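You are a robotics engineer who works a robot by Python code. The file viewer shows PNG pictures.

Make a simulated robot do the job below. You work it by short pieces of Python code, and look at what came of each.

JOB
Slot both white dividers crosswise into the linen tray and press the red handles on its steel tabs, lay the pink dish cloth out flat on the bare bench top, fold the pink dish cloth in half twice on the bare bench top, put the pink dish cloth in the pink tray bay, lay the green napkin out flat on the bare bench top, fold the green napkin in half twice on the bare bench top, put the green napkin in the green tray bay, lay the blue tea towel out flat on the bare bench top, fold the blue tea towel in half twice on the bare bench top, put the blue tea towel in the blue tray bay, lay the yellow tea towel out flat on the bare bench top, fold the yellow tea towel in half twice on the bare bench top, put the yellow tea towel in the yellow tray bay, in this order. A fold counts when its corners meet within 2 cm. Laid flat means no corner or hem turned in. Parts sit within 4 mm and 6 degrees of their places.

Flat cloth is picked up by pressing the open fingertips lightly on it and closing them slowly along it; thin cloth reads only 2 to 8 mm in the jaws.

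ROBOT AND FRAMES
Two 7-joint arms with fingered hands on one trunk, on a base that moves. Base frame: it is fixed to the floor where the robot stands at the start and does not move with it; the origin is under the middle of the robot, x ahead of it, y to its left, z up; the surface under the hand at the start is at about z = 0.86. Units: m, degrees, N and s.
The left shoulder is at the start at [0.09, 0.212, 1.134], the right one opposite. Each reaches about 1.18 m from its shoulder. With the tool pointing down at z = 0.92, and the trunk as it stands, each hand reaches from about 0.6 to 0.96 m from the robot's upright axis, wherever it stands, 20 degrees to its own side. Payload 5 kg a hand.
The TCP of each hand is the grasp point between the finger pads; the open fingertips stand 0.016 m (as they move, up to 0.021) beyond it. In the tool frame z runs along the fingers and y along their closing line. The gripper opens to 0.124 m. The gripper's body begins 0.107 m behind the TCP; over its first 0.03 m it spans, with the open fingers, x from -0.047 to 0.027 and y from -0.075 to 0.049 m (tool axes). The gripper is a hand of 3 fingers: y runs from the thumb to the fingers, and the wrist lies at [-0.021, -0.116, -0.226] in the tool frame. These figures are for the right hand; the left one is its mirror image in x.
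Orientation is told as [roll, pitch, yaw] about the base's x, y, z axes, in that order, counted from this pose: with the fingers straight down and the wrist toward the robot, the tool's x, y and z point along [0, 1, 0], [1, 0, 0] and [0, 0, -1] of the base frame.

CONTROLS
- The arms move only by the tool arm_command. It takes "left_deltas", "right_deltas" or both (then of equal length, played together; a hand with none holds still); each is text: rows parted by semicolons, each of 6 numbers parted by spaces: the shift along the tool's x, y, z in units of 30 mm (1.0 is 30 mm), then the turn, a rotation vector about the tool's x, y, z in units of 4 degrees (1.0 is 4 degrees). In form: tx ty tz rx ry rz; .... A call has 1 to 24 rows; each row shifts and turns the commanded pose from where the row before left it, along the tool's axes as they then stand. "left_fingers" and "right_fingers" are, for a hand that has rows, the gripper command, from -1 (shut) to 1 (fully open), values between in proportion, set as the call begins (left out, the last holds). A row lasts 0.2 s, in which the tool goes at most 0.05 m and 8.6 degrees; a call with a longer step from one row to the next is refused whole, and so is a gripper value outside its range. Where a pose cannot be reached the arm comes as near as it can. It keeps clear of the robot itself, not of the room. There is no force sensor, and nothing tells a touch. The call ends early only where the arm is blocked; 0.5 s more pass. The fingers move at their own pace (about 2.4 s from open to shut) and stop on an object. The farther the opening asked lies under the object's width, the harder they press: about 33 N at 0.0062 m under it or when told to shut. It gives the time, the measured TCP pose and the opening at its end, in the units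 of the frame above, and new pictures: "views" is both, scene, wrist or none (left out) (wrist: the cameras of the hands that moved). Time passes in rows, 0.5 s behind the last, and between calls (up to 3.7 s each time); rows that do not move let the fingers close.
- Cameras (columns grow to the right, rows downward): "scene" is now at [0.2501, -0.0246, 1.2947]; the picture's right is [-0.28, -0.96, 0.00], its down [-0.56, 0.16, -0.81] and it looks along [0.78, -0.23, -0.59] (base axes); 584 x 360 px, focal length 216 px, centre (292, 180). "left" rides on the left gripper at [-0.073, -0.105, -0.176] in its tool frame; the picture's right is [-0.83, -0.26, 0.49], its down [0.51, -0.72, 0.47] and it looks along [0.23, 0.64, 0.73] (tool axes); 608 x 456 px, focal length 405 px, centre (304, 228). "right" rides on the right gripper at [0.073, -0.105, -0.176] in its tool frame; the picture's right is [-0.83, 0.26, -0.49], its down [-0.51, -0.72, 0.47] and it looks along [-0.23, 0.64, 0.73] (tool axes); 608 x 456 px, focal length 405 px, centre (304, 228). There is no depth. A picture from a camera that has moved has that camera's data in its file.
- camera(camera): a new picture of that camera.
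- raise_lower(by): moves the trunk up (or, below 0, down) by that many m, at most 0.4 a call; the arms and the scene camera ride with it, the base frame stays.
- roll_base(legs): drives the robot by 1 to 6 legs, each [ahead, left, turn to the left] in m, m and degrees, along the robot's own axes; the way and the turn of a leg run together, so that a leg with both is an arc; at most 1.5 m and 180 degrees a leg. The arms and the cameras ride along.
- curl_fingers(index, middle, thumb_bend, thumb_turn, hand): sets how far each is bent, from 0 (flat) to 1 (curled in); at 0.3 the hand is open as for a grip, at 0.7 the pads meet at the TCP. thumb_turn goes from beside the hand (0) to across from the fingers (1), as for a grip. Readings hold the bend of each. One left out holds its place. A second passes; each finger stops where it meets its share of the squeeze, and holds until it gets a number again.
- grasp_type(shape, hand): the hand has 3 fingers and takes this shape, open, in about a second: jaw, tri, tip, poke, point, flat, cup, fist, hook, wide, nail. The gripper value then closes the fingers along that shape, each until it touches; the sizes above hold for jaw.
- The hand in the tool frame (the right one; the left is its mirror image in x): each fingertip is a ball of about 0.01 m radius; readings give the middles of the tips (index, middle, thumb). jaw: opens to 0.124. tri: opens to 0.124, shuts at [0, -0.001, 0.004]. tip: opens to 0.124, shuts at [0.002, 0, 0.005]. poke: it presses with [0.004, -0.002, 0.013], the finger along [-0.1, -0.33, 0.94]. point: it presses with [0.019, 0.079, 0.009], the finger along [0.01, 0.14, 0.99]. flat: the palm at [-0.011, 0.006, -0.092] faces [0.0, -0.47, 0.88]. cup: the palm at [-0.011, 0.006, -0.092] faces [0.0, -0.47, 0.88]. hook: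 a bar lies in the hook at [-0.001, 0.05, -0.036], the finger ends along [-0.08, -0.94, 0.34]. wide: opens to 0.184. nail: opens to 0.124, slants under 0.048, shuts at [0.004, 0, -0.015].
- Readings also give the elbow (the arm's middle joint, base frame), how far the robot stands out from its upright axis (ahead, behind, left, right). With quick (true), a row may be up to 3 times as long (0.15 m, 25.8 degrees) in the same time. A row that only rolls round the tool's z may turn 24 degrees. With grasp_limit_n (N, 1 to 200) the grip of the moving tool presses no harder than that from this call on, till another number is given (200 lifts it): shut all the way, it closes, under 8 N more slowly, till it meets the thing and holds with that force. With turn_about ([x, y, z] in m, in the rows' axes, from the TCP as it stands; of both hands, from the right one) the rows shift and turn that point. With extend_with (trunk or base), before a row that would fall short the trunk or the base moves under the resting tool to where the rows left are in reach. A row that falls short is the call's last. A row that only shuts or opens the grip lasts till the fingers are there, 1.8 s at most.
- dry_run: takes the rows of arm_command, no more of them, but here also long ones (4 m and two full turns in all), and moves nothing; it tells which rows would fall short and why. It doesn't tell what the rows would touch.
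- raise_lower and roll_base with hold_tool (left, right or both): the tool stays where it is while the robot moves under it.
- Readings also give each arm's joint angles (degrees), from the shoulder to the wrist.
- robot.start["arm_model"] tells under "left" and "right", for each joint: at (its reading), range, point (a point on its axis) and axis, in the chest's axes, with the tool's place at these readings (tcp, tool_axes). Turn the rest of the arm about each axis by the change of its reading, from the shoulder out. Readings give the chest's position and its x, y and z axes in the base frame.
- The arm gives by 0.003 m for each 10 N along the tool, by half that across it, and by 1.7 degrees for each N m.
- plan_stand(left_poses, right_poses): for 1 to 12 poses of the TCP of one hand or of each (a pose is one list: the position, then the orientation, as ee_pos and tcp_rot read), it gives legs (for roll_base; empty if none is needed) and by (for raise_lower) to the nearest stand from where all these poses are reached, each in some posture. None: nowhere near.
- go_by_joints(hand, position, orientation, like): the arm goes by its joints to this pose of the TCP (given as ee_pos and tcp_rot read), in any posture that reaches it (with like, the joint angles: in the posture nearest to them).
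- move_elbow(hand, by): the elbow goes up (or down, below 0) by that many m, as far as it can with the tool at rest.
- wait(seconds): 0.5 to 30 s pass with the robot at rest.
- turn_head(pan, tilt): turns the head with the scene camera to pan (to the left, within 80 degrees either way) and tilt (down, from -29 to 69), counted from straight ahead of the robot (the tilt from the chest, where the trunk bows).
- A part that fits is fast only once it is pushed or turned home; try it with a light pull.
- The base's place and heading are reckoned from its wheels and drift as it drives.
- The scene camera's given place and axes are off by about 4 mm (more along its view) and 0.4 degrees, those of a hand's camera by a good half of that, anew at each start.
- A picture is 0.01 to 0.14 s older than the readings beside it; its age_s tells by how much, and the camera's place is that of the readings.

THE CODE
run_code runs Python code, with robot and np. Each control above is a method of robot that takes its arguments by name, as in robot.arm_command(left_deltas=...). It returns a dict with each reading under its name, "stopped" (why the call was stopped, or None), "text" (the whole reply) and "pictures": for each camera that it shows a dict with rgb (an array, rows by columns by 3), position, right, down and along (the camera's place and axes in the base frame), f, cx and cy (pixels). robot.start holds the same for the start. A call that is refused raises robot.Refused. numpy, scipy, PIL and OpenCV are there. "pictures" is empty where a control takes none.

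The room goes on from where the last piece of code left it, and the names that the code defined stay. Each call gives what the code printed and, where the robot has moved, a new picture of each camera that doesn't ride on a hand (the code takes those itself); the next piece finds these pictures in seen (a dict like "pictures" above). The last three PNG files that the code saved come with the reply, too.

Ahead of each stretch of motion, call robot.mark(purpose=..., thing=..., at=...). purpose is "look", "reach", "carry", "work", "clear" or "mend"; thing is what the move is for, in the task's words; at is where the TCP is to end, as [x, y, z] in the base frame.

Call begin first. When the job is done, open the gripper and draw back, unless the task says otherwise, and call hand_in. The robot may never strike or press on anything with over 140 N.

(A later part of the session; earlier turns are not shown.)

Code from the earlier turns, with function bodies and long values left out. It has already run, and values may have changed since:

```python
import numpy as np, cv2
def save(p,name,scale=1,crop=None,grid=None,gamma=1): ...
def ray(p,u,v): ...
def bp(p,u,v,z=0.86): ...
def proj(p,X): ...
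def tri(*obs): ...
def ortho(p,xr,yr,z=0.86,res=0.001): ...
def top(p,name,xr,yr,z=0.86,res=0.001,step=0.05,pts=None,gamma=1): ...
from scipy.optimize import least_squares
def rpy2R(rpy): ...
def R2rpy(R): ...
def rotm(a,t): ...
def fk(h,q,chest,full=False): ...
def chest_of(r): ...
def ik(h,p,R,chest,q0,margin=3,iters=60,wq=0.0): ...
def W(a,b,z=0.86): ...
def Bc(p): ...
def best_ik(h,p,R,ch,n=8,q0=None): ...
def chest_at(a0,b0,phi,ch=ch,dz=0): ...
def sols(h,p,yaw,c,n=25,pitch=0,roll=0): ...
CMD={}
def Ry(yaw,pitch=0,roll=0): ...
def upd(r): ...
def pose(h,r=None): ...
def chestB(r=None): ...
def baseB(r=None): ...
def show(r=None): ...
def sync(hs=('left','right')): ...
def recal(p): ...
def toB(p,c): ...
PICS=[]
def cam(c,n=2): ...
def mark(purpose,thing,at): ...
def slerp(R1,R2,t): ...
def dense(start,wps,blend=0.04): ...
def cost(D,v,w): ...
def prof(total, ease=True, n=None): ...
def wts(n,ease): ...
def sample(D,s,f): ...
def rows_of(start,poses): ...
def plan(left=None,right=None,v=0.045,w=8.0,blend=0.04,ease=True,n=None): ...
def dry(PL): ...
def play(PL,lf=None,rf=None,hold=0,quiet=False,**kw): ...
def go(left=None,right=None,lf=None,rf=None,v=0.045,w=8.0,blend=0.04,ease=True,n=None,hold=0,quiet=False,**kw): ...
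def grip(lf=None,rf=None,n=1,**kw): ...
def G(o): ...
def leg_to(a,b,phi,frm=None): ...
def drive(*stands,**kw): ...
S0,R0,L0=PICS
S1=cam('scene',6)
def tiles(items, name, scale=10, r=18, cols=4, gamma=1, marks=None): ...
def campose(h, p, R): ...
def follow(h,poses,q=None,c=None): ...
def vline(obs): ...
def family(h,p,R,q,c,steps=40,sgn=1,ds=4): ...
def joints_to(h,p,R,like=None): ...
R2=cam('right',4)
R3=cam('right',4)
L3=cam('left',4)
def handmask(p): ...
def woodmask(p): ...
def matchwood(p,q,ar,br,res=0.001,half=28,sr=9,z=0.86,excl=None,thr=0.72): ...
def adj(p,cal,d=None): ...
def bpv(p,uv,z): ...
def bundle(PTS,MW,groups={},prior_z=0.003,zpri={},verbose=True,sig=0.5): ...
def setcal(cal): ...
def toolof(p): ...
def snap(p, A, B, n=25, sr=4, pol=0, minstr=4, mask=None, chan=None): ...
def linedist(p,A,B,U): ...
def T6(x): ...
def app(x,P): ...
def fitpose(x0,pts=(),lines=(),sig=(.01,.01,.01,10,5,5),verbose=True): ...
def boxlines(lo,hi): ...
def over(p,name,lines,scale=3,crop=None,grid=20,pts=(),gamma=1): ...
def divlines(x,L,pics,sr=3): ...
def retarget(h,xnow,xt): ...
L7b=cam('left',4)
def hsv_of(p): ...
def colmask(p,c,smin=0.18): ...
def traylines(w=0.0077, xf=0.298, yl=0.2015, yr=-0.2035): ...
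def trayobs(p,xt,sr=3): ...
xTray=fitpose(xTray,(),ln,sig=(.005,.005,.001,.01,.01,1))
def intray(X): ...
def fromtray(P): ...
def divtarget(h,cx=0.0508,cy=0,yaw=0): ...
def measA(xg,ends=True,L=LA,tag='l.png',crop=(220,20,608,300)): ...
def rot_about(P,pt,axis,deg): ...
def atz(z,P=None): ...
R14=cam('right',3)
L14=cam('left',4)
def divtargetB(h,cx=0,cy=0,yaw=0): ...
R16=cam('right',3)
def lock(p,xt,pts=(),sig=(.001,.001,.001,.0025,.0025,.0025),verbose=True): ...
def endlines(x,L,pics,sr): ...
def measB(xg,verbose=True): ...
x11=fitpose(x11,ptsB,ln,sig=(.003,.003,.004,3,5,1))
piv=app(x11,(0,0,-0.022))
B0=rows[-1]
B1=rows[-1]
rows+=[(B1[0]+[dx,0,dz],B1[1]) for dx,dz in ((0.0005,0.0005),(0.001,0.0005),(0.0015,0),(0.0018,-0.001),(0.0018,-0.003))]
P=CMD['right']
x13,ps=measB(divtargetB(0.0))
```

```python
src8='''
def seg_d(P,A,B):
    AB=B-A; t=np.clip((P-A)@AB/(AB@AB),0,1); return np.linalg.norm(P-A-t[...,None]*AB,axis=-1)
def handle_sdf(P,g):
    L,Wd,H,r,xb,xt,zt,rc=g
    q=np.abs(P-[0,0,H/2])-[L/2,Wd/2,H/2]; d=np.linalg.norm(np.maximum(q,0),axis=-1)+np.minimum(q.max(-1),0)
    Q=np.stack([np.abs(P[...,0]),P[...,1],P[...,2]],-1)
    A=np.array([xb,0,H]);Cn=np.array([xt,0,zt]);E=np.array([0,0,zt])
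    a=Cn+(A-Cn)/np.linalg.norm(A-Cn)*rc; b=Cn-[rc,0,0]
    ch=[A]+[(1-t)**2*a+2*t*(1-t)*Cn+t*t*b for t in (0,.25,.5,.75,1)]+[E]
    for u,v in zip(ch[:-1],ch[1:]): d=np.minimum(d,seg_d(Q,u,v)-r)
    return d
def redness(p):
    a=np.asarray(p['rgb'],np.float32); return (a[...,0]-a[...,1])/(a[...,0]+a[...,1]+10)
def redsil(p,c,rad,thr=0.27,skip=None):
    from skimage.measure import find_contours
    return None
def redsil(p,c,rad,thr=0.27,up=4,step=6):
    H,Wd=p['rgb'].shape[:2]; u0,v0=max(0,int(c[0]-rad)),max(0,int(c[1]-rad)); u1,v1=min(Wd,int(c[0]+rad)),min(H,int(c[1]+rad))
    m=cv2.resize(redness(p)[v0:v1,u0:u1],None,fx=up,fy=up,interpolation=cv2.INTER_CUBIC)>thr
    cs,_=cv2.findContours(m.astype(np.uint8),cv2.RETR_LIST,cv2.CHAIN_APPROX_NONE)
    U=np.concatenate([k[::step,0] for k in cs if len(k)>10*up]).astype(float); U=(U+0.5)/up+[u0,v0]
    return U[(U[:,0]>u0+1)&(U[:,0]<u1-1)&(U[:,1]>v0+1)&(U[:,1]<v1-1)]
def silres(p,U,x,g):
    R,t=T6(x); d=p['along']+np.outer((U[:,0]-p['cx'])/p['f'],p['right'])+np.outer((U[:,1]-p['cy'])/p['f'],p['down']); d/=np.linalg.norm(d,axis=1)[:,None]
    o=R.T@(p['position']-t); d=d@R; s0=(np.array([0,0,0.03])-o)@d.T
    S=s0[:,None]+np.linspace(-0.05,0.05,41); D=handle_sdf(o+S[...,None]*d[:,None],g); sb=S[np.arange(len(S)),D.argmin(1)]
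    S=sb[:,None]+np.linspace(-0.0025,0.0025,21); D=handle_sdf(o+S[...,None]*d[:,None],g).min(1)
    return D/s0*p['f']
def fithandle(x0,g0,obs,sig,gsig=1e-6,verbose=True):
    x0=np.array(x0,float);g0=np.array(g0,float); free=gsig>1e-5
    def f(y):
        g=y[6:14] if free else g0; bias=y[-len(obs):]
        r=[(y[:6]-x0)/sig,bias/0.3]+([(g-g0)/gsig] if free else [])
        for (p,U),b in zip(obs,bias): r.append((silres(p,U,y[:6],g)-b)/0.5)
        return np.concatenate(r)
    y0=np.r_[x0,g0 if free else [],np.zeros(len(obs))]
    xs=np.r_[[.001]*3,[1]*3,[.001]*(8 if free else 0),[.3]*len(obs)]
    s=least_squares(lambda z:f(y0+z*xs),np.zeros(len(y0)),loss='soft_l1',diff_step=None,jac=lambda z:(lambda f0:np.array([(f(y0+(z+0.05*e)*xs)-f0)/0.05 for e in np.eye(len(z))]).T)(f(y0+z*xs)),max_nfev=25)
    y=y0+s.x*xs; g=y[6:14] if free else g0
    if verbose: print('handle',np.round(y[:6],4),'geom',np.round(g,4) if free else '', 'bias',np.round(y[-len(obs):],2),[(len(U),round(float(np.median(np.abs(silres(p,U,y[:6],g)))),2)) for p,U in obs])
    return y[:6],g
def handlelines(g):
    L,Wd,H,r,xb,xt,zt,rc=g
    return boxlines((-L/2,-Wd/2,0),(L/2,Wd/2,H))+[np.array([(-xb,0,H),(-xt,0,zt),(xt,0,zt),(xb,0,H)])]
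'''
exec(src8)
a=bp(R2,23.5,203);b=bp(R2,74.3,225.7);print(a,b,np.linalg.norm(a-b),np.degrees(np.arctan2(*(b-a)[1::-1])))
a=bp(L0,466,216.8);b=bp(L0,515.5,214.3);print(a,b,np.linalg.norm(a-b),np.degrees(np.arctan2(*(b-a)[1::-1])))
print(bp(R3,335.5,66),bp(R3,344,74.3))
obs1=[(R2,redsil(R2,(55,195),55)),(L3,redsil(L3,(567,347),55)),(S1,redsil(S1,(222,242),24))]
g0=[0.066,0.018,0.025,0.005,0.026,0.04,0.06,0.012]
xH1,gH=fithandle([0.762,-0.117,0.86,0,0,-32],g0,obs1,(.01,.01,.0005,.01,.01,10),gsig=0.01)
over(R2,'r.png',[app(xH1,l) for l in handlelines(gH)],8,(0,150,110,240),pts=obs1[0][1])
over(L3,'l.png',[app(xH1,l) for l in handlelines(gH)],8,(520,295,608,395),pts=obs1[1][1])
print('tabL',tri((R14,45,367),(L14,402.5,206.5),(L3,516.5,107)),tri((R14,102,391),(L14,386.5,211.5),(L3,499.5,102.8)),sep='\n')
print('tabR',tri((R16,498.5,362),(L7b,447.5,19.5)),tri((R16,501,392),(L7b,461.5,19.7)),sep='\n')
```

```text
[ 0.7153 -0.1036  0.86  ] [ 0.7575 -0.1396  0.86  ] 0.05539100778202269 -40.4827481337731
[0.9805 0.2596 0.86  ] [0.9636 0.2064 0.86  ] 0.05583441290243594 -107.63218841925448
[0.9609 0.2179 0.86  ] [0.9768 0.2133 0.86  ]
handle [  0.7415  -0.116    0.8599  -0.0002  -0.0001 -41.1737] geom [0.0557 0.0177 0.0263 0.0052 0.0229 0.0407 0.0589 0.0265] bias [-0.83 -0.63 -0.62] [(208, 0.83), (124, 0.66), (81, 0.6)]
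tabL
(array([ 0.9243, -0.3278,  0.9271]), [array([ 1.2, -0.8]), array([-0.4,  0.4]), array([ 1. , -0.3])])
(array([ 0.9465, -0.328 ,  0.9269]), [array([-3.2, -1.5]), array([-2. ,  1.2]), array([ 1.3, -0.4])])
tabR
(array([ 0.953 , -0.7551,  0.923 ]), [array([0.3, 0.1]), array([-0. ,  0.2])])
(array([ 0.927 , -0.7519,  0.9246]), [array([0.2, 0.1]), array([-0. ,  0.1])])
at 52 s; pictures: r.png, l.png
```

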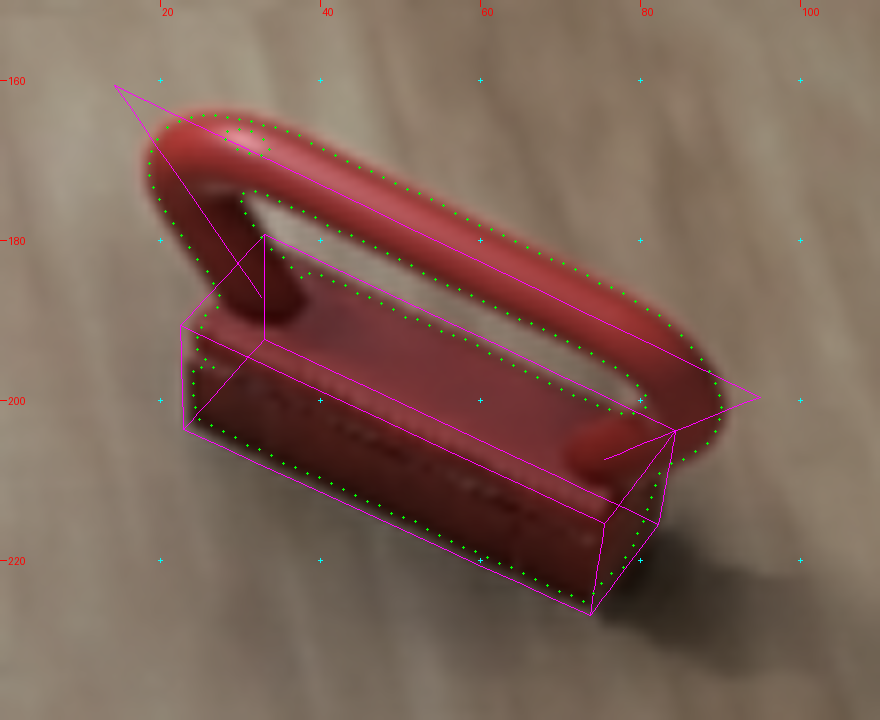

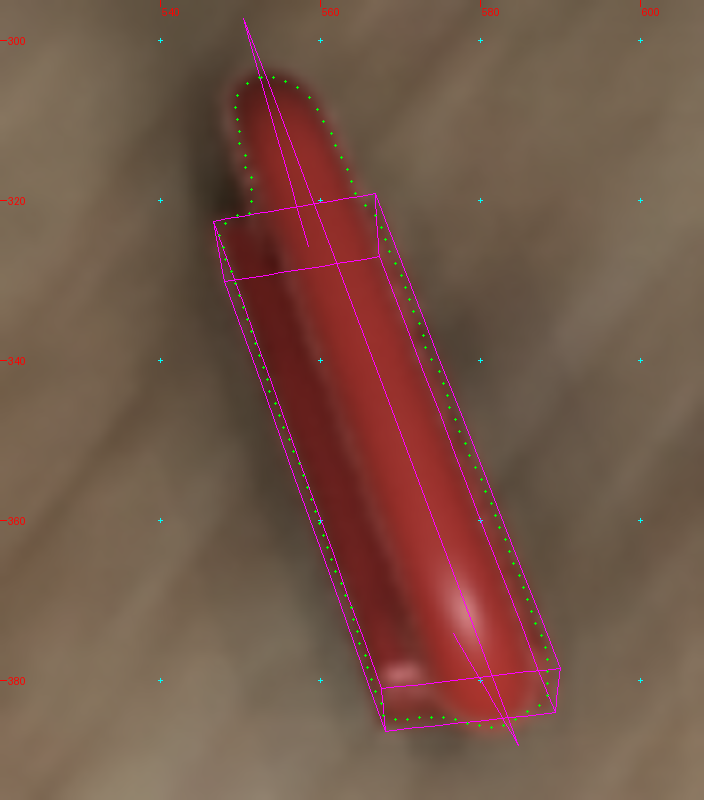

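```python
obs2=[(R3,redsil(R3,(358,50),35)),(S1,redsil(S1,(47,237),26))]
xH2,_=fithandle([0.98,0.232,0.86,0,0,-107.3],gH,obs2,(.01,.01,.0005,.01,.01,3))
sv=dict(CMD)
wR=[((0.887,-0.573,0.99),Ry(0)),((0.76,-0.16,1.0),Ry(46)),((0.7415,-0.116,0.96),Ry(48.8)),((0.7415,-0.116,0.88),Ry(48.8)),((0.75,-0.13,1.0),Ry(48.8)),((0.88,-0.5,1.02),Ry(-20)),((0.937,-0.73,1.0),Ry(-90)),((0.937,-0.748,0.93),Ry(-90))]
PL=plan(right=wR)
for (q,e,el),P in list(zip(follow('right',PL['right']),PL['right']))[::3]: print(np.round(P[0],2),np.round(q),round(e,4),np.round(el,2))
print(dry(PL)['text'][:300])
wL=[((0.98,0.232,1.0),Ry(-17)),((0.98,0.232,0.88),Ry(-17)),((0.98,0.232,1.02),Ry(-17)),((0.936,-0.328,1.02),Ry(-90)),((0.936,-0.328,0.93),Ry(-90))]
PL=plan(left=wL)
for (q,e,el),P in list(zip(follow('left',PL['left']),PL['left']))[::3]: print(np.round(P[0],2),np.round(q),round(e,4),np.round(el,2))
print(dry(PL)['text'][:300])
```

```text
handle [   0.9754    0.2386    0.8588   -0.0006    0.0001 -108.0292] geom  bias [-1.42 -0.44] [(91, 1.43), (116, 0.48)]
[ 0.89 -0.57  0.91] [112.  61. -74.  94.  71. -59.  20.] 0.0 [ 0.33 -0.68  1.09]
[ 0.87 -0.51  0.99] [118.  59. -72.  97.  78. -68.  17.] 0.0 [ 0.34 -0.68  1.12]
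[ 0.83 -0.39  0.99] [118.  57. -72. 108.  81. -68.  16.] 0.0 [ 0.36 -0.67  1.11]
[ 0.79 -0.26  1.  ] [118.  51. -72. 116.  83. -68.  16.] 0.0 [ 0.41 -0.65  1.11]
[ 0.75 -0.14  0.98] [118.  42. -73. 121.  82. -68.  18.] 0.0 [ 0.47 -0.61  1.11]
[ 0.75 -0.12  0.94] [115.  41. -76. 122.  78. -65.  18.] 0.0 [ 0.47 -0.6   1.09]
[ 0.78 -0.21  1.  ] [120.  47. -73. 119.  80. -70.  25.] 0.0 [ 0.43 -0.63  1.12]
[ 0.82 -0.33  1.01] [121.  53. -73. 114.  73. -73.  36.] 0.0 [ 0.39 -0.66  1.13]
[ 0.87 -0.46  1.02] [122.  55. -74. 104.  66. -78.  46.] 0.0 [ 0.37 -0.67  1.13]
[ 0.89 -0.55  1.02] [123.  54. -76.  95.  59. -85.  60.] 0.0 [ 0.39 -0.66  1.14]
[ 0.91 -0.63  1.01] [124.  50. -78.  84.  53. -93.  73.] 0.0 [ 0.41 -0.65  1.14]
[ 0.93 -0.71  1.  ] [125.  44. -79.  67.  49. -99.  84.] 0.0 [ 0.46 -0.62  1.15]
[ 0.94 -0.75  0.93] [121.  41. -80.  58.  47. -95.  88.] 0.0002 [ 0.47 -0.61  1.12]
every row is in reach
right fingertips at the last pose, as now bent (base frame): [[0.72, -0.975, 0.923], [0.695, -0.97, 0.925], [0.716, -0.954, 0.926]]
[ 0.92 -0.06  1.09] [115.  51. -59. 104.  93. -67.  -2.] 0.0 [0.69 0.44 1.1 ]
[0.95 0.06 1.06] [114.  63. -61. 108.  84. -68.  13.] 0.0 [0.63 0.52 1.11]
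[0.97 0.18 1.02] [112.  71. -63. 108.  76. -71.  26.] 0.0 [0.58 0.56 1.11]
[0.98 0.23 0.91] [105.  75. -67. 108.  67. -64.  33.] 0.0 [0.55 0.58 1.1 ]
[0.98 0.22 1.01] [112.  73. -63. 107.  73. -74.  30.] 0.0 [0.57 0.57 1.11]
[0.97 0.09 1.02] [114.  62. -63. 106.  77. -74.  22.] 0.0 [0.64 0.51 1.11]
[ 0.96 -0.05  1.02] [115.  49. -64. 101.  80. -73.  12.] 0.0 [0.7  0.42 1.1 ]
[ 0.95 -0.18  1.02] [117.  35. -66.  91.  85. -73.  -1.] 0.0 [0.75 0.31 1.1 ]
[ 0.94 -0.31  1.02] [118.  19. -66.  76.  91. -74. -19.] 0.0 [0.77 0.18 1.1 ]
[ 0.94 -0.33  0.93] [113.  18. -69.  74.  89. -70. -23.] 0.0002 [0.76 0.17 1.06]
every row is in reach
left fingertips at the last pose, as now bent (base frame): [[0.792, -0.625, 0.925], [0.816, -0.632, 0.924], [0.837, -0.489, 0.927]]
at 52 s; pictures: scene
```

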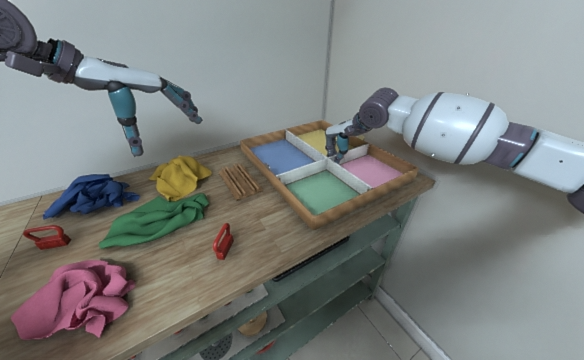

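```python
play({'right':[atz(0.892),atz(0.8965)]},hold=1)
x14,ps=measB(divtargetB(0.002),verbose=False)
play({'right':[atz(0.893),atz(0.891)]},quiet=True)
mark('clear','short white divider',(0.887,-0.573,0.99))
grip(rf=G(0.04),n=1,quiet=True)
def hpose(h,x,z,yaw):
    R=Ry(yaw); return (np.r_[x[:2],z]+R[:,0]*(0.003 if h=='right' else -0.003),R)
gR=hpose('right',xH1,0.8815,xH1[5]+90); gL=hpose('left',xH2,0.8815,xH2[5]+90)
up=lambda P,d:(P[0]+[0,0,d],P[1])
mark('reach','red handles',gR[0])
go(right=[up(CMD['right'],0.11),up(gR,0.14),up(gR,0.075)],left=[up(gL,0.15),up(gL,0.075)],lf=G(0.045),rf=G(0.045),blend=0.05)
R18=cam('right',3);L18=cam('left',3);S18=cam('scene',4)
over(R18,'r.png',[app(xH1,l) for l in handlelines(gH)],4,(150,220,400,456));over(L18,'l.png',[app(xH2,l) for l in handlelines(gH)],4,(208,220,458,456))
```

```text
t 53.0 stopped: None base [  0.1485  -0.0008 -14.7   ] chest z 1.1437
  left [ 0.9188 -0.0857  1.0998] [ -0.1 -12.  -71.8] open 0.1237 elb [0.7  0.42 1.1 ] q [116  49 -58 103  94 -67  -5] err [-1.2 -0.7 -0.2]
  right [ 0.8896 -0.5738  0.8953] [-1.8 -3.4  0.1] open 0.0002 elb [ 0.33 -0.68  1.08] q [111  61 -74  94  69 -57  21] err [ 3.  -0.4 -1.2]
left end, notch, right end (tray): [array([-0.0005,  0.2085,  0.0021]), array([-0.0002,  0.0029,  0.0014]), array([ 0.0002, -0.2027,  0.0007])]
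t 59.0 stopped: None base [  0.1484  -0.0007 -14.7   ] chest z 1.1432
  left [0.9724 0.2361 0.9556] [ -0.1   0.  -17.9] open 0.0443 elb [0.55 0.58 1.11] q [107  76 -64 109  71 -68  31] err [-2.1  0.4 -0.9]
  right [ 0.7425 -0.1151  0.9583] [-0.1 -0.1 48.9] open 0.0433 elb [ 0.48 -0.6   1.09] q [116  40 -75 123  79 -67  20] err [ 3.3 -1.   1.8]
at 59 s; pictures: scene, r.png, l.png
```

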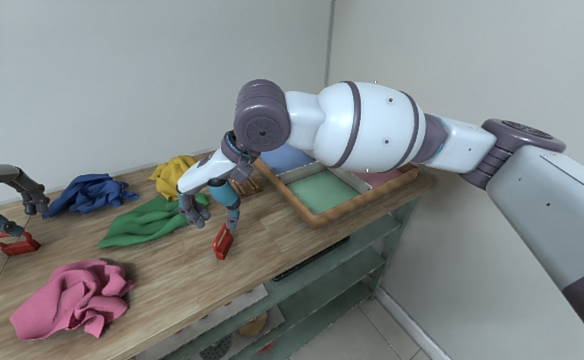

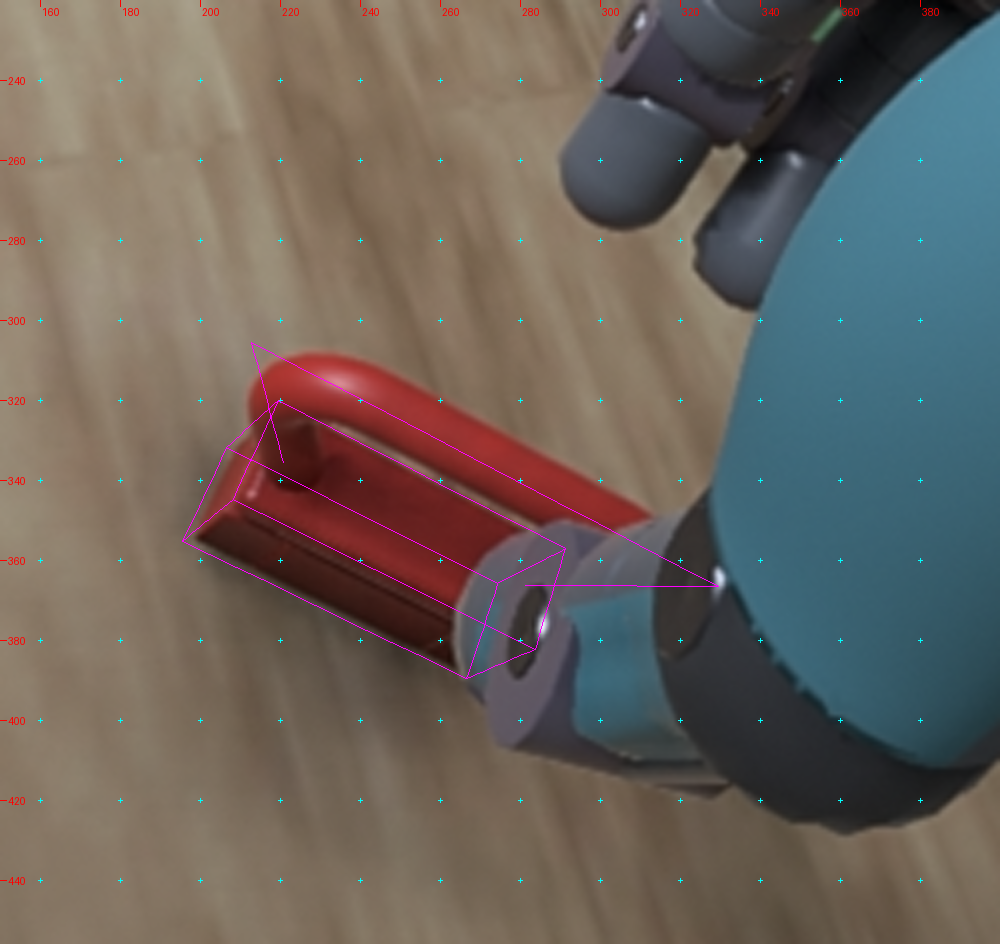

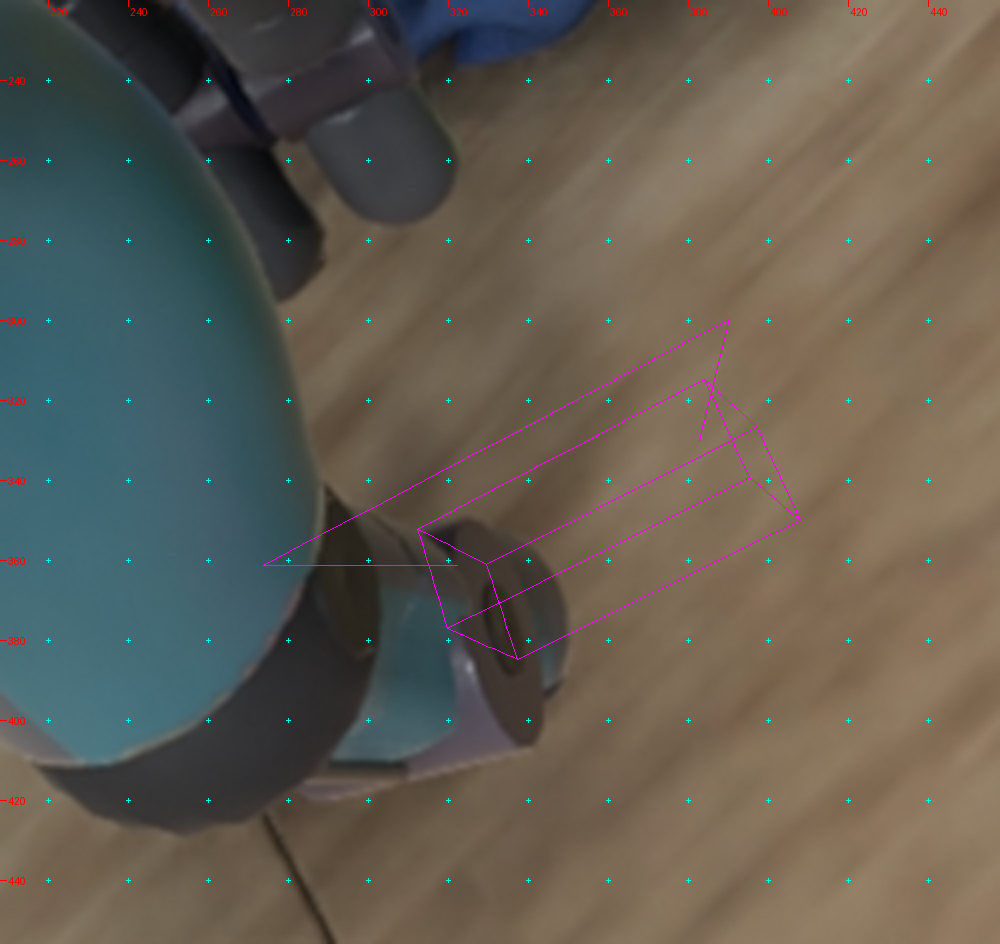

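```python
save(L18,'l.png',2.5,grid=20); save(S18,'s.png',8,(0,150,160,290),grid=10)
ims=[p for p in PICS if p['cam']=='scene']
tiles([(p,45,235) for p in ims[-8:]],'t.png',scale=4,r=45)
for h in ['left']:
    print([np.round(P[0],3).tolist() for P in [gL]])
```

```text
[[0.974, 0.236, 0.882]]
at 59 s; pictures: l.png, s.png, t.png
```

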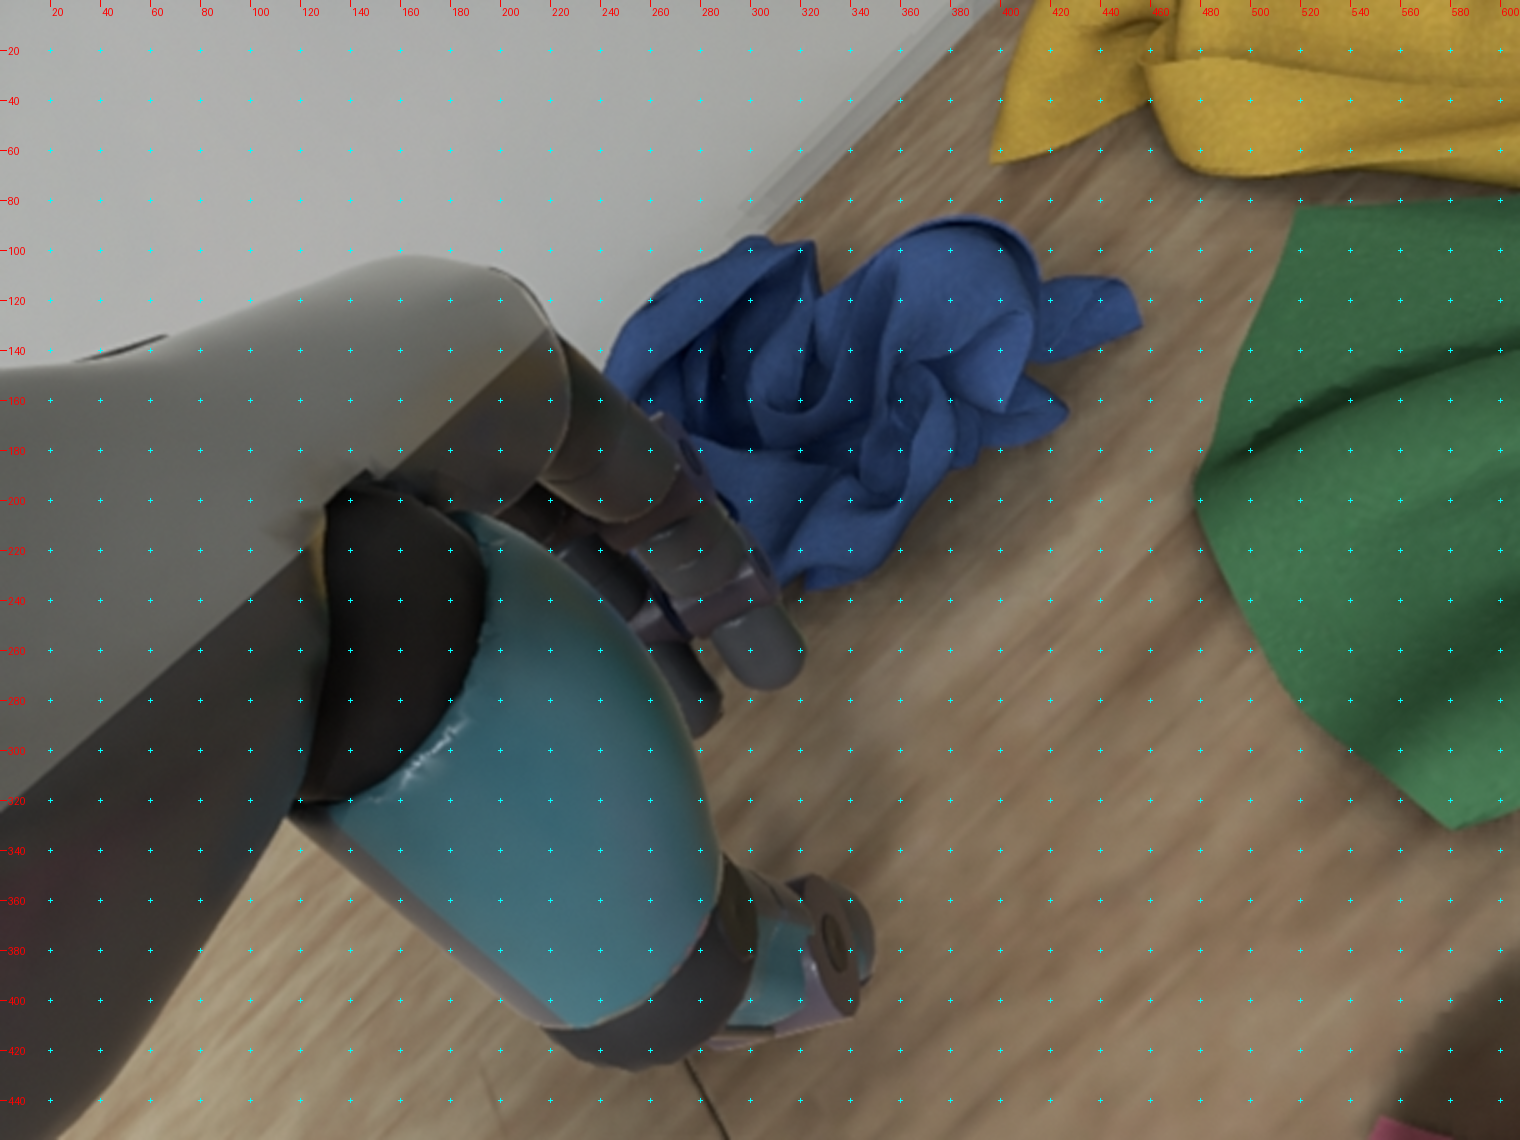

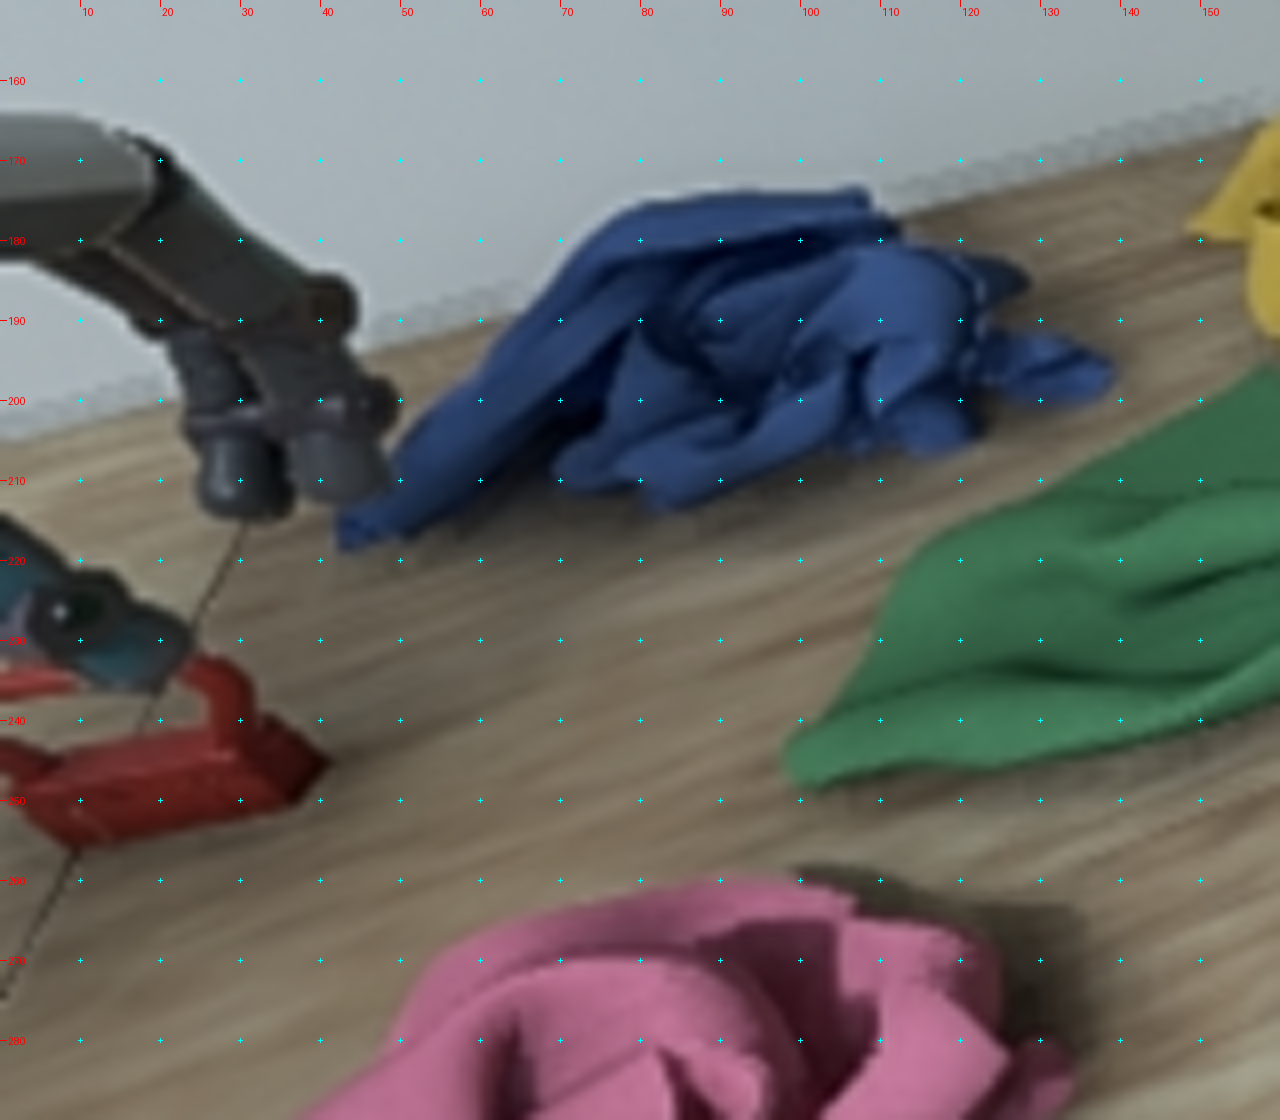

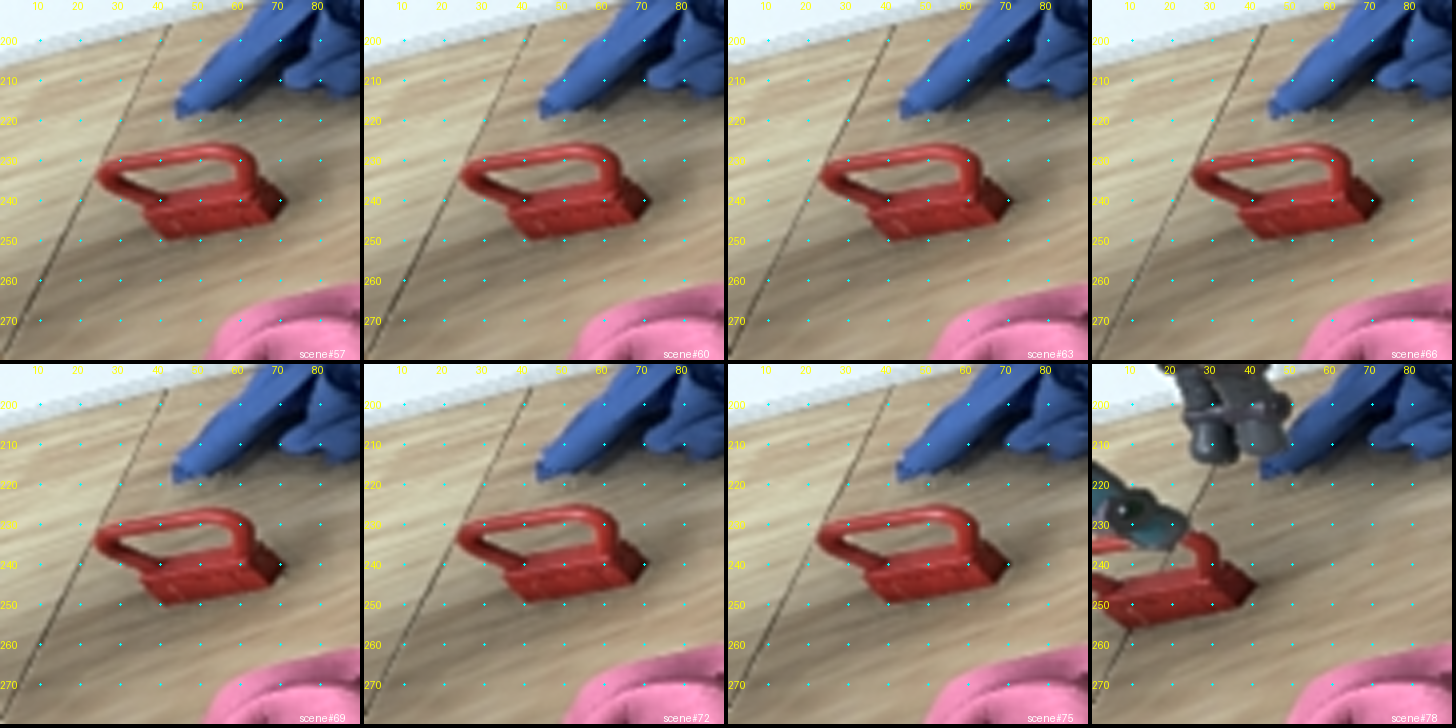

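```python
Sprev=ims[-2]
for p,uvs in ((Sprev,[(41.5,250),(66.3,244.5),(70.5,240)]),(S18,[(9.5,256.3),(37,250.3),(41.5,245.3)])):
    q=[bp(p,*uv) for uv in uvs]; print(np.round(q,4).tolist(),np.degrees(np.arctan2(*(q[1]-q[0])[1::-1])))
xa,_=fithandle(xH2,gH,[(Sprev,redsil(Sprev,(47,237),26))],(.01,.01,.0002,.01,.01,5))
xb,_=fithandle(xa+[0.018,0.055,0,0,0,0],gH,[(S18,redsil(S18,(20,245),26))],(.02,.02,.0002,.01,.01,5))
print(xb-xa)
over(S18,'s.png',[app(xb,l) for l in handlelines(gH)],12,(0,210,80,270),grid=10)
U=redsil(R18,(255,345),70); U=U[handmask(R18)[U[:,1].astype(int),U[:,0].astype(int)]>0]
xH1b,_=fithandle(xH1,gH,[(R18,U)],(.005,.005,.0002,.01,.01,3)); print(xH1b[:3]-toolof(R18)[0])
```

```text
[[0.9744, 0.2625, 0.86], [0.9635, 0.2145, 0.86], [0.9756, 0.2082, 0.86]] -102.82414846500606
[[0.989, 0.3211, 0.86], [0.9773, 0.2707, 0.86], [0.991, 0.2656, 0.86]] -103.11158830095528
handle [   0.9752    0.2364    0.8588   -0.0007    0.0001 -107.1702] geom  bias [-0.45] [(111, 0.46)]
handle [   0.99      0.2943    0.8588   -0.0007    0.0001 -105.7035] geom  bias [-0.44] [(75, 0.41)]
[ 0.0148  0.0579  0.     -0.     -0.      1.4666]
handle [  0.7428  -0.1158   0.8599   0.      -0.0005 -40.7012] geom  bias [-1.07] [(175, 1.05)]
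[ 0.0007 -0.0018 -0.0984]
at 59 s; pictures: s.png
```

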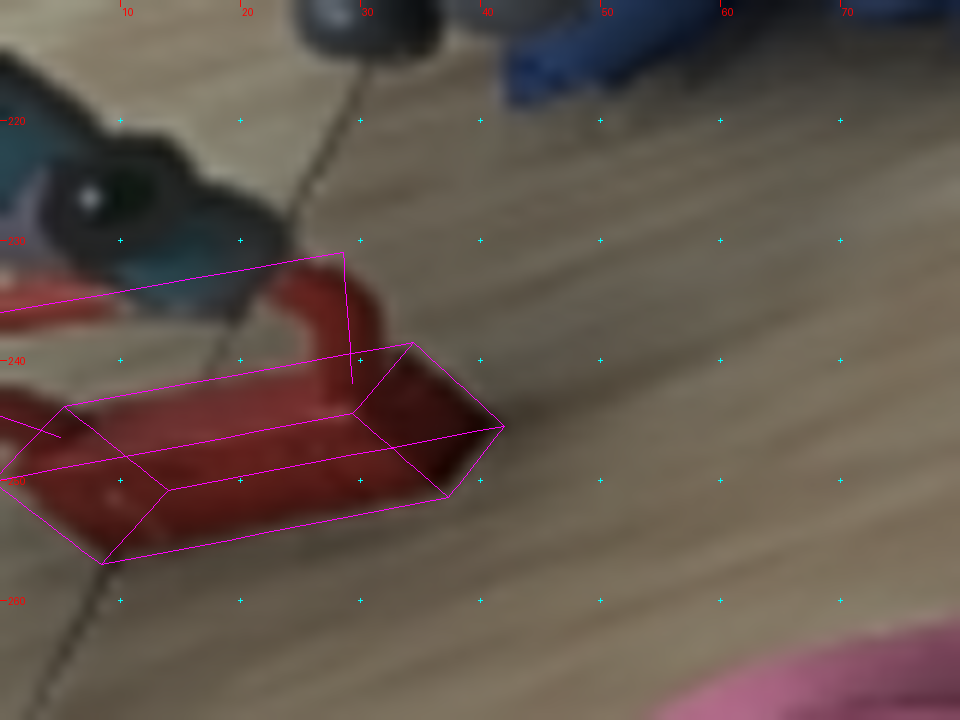

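```python
xH2=np.array([0.990,0.2955,0.86,0,0,-106.6]); gL=hpose('left',xH2,0.8815,xH2[5]+90)
mark('reach','red handles',gL[0])
P=CMD['right']
go(right=[(P[0]+[-0.0016,0.0002,-0.0765],Ry(49))],left=[up(gL,0.072)],v=0.022)
L19=cam('left',3);R19=cam('right',3)
def hsil(p,x,rad=90):
    U=redsil(p,proj(p,app(x,(0,0,0.03))),rad)
    if p['cam']=='scene': return U
    # drop outline points that border on the fingers
    hs=hsv_of(p); fing=((hs[...,0]>150)&(hs[...,0]<335))|((hs[...,1]<0.16)&(hs[...,2]<0.5)); fing=cv2.dilate(cv2.erode(fing.astype(np.uint8),np.ones((3,3))),np.ones((11,11)))>0
    return U[~fing[U[:,1].astype(int),U[:,0].astype(int)]]
U=hsil(L19,xH2); xH2b,_=fithandle(xH2,gH,[(L19,U)],(.005,.005,.0002,.01,.01,3)); print(xH2b[:3]-toolof(L19)[0])
over(L19,'l.png',[app(xH2b,l) for l in handlelines(gH)],4,(208,220,458,456),pts=U);over(R19,'r.png',[app(xH1b,l) for l in handlelines(gH)],4,(180,200,430,436))
```

```text
t 60.5 stopped: None base [  0.1485  -0.0008 -14.7   ] chest z 1.1447
  left [0.9876 0.2925 0.9536] [ -0.1   0.1 -16.6] open 0.0443 elb [0.52 0.6  1.11] q [105  79 -63 105  74 -65  25] err [-1.6 -0.2  0.1]
  right [ 0.7387 -0.1134  0.882 ] [ 0.  -0.1 48.8] open 0.0433 elb [ 0.47 -0.6   1.05] q [111  41 -79 124  71 -62  20] err [1.1 0.5 2. ]
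handle [   0.9859    0.2941    0.86     -0.0015    0.0002 -120.0275] geom  bias [-4.86] [(106, 4.86)]
[-0.0027  0.0002 -0.0924]
at 61 s; pictures: scene, l.png, r.png
```

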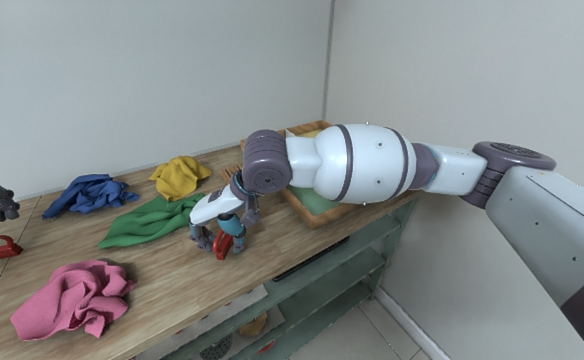

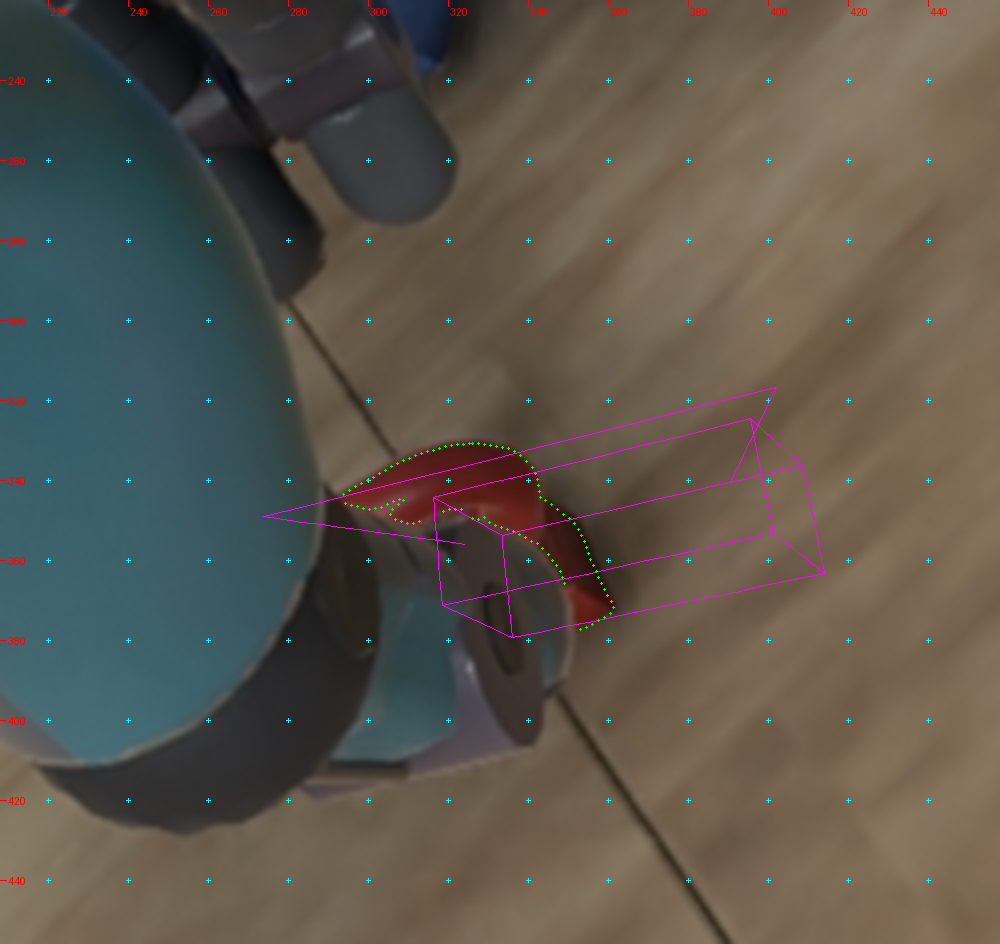

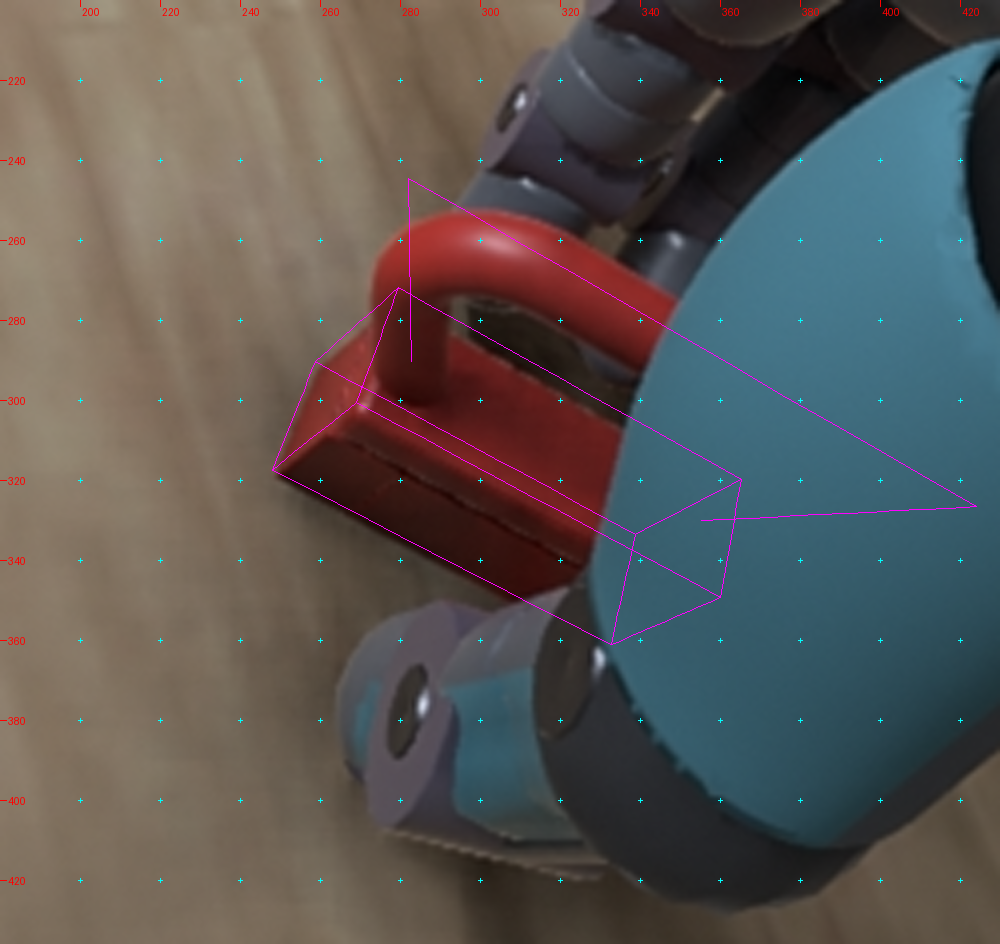

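```python
L20=cam('left',3);R20=cam('right',3);S20=cam('scene',4)
print(np.abs(L20['rgb']-L19['rgb'])[300:400,290:380].mean(),np.abs(L20['rgb']-L19['rgb'])[300:400,400:490].mean())
print(bp(L20,361.5,372),bp(L19,361.5,372))
xg=xH2+[0.008,0.032,0,0,0,0]
U=hsil(L20,xg); U=U[(U[:,1]<343)|(U[:,0]>353)]
xH2c,_=fithandle(xg,gH,[(L20,U),(S20,redsil(S20,(10,245),24))],(.01,.01,.0002,.01,.01,1.5))
over(L20,'l.png',[app(xH2c,l) for l in handlelines(gH)],6,(240,290,400,420),pts=U)
U=hsil(R20,xH1b)
xt_,_=fithandle(xH1b,gH,[(R20,U)],(.003,.003,.002,5,5,3))
U2=hsil(R18,xH1b)
over(R20,'r.png',[app(xt_,l) for l in handlelines(gH)],6,(230,230,380,370),pts=U)
over(S20,'s.png',[app(xH2c,l) for l in handlelines(gH)],12,(0,210,80,270),grid=10)
```

```text
0.56291366 0.6422469
[0.9838 0.3053 0.86  ] [0.9838 0.3053 0.86  ]
handle [   0.9977    0.3298    0.86      0.        0.0011 -104.0373] geom  bias [-0.82 -0.36] [(53, 0.85), (42, 0.37)]
handle [  0.7409  -0.1174   0.862    0.5301  -0.362  -41.0764] geom  bias [-1.23] [(162, 1.2)]
at 61 s; pictures: l.png, r.png, s.png
```

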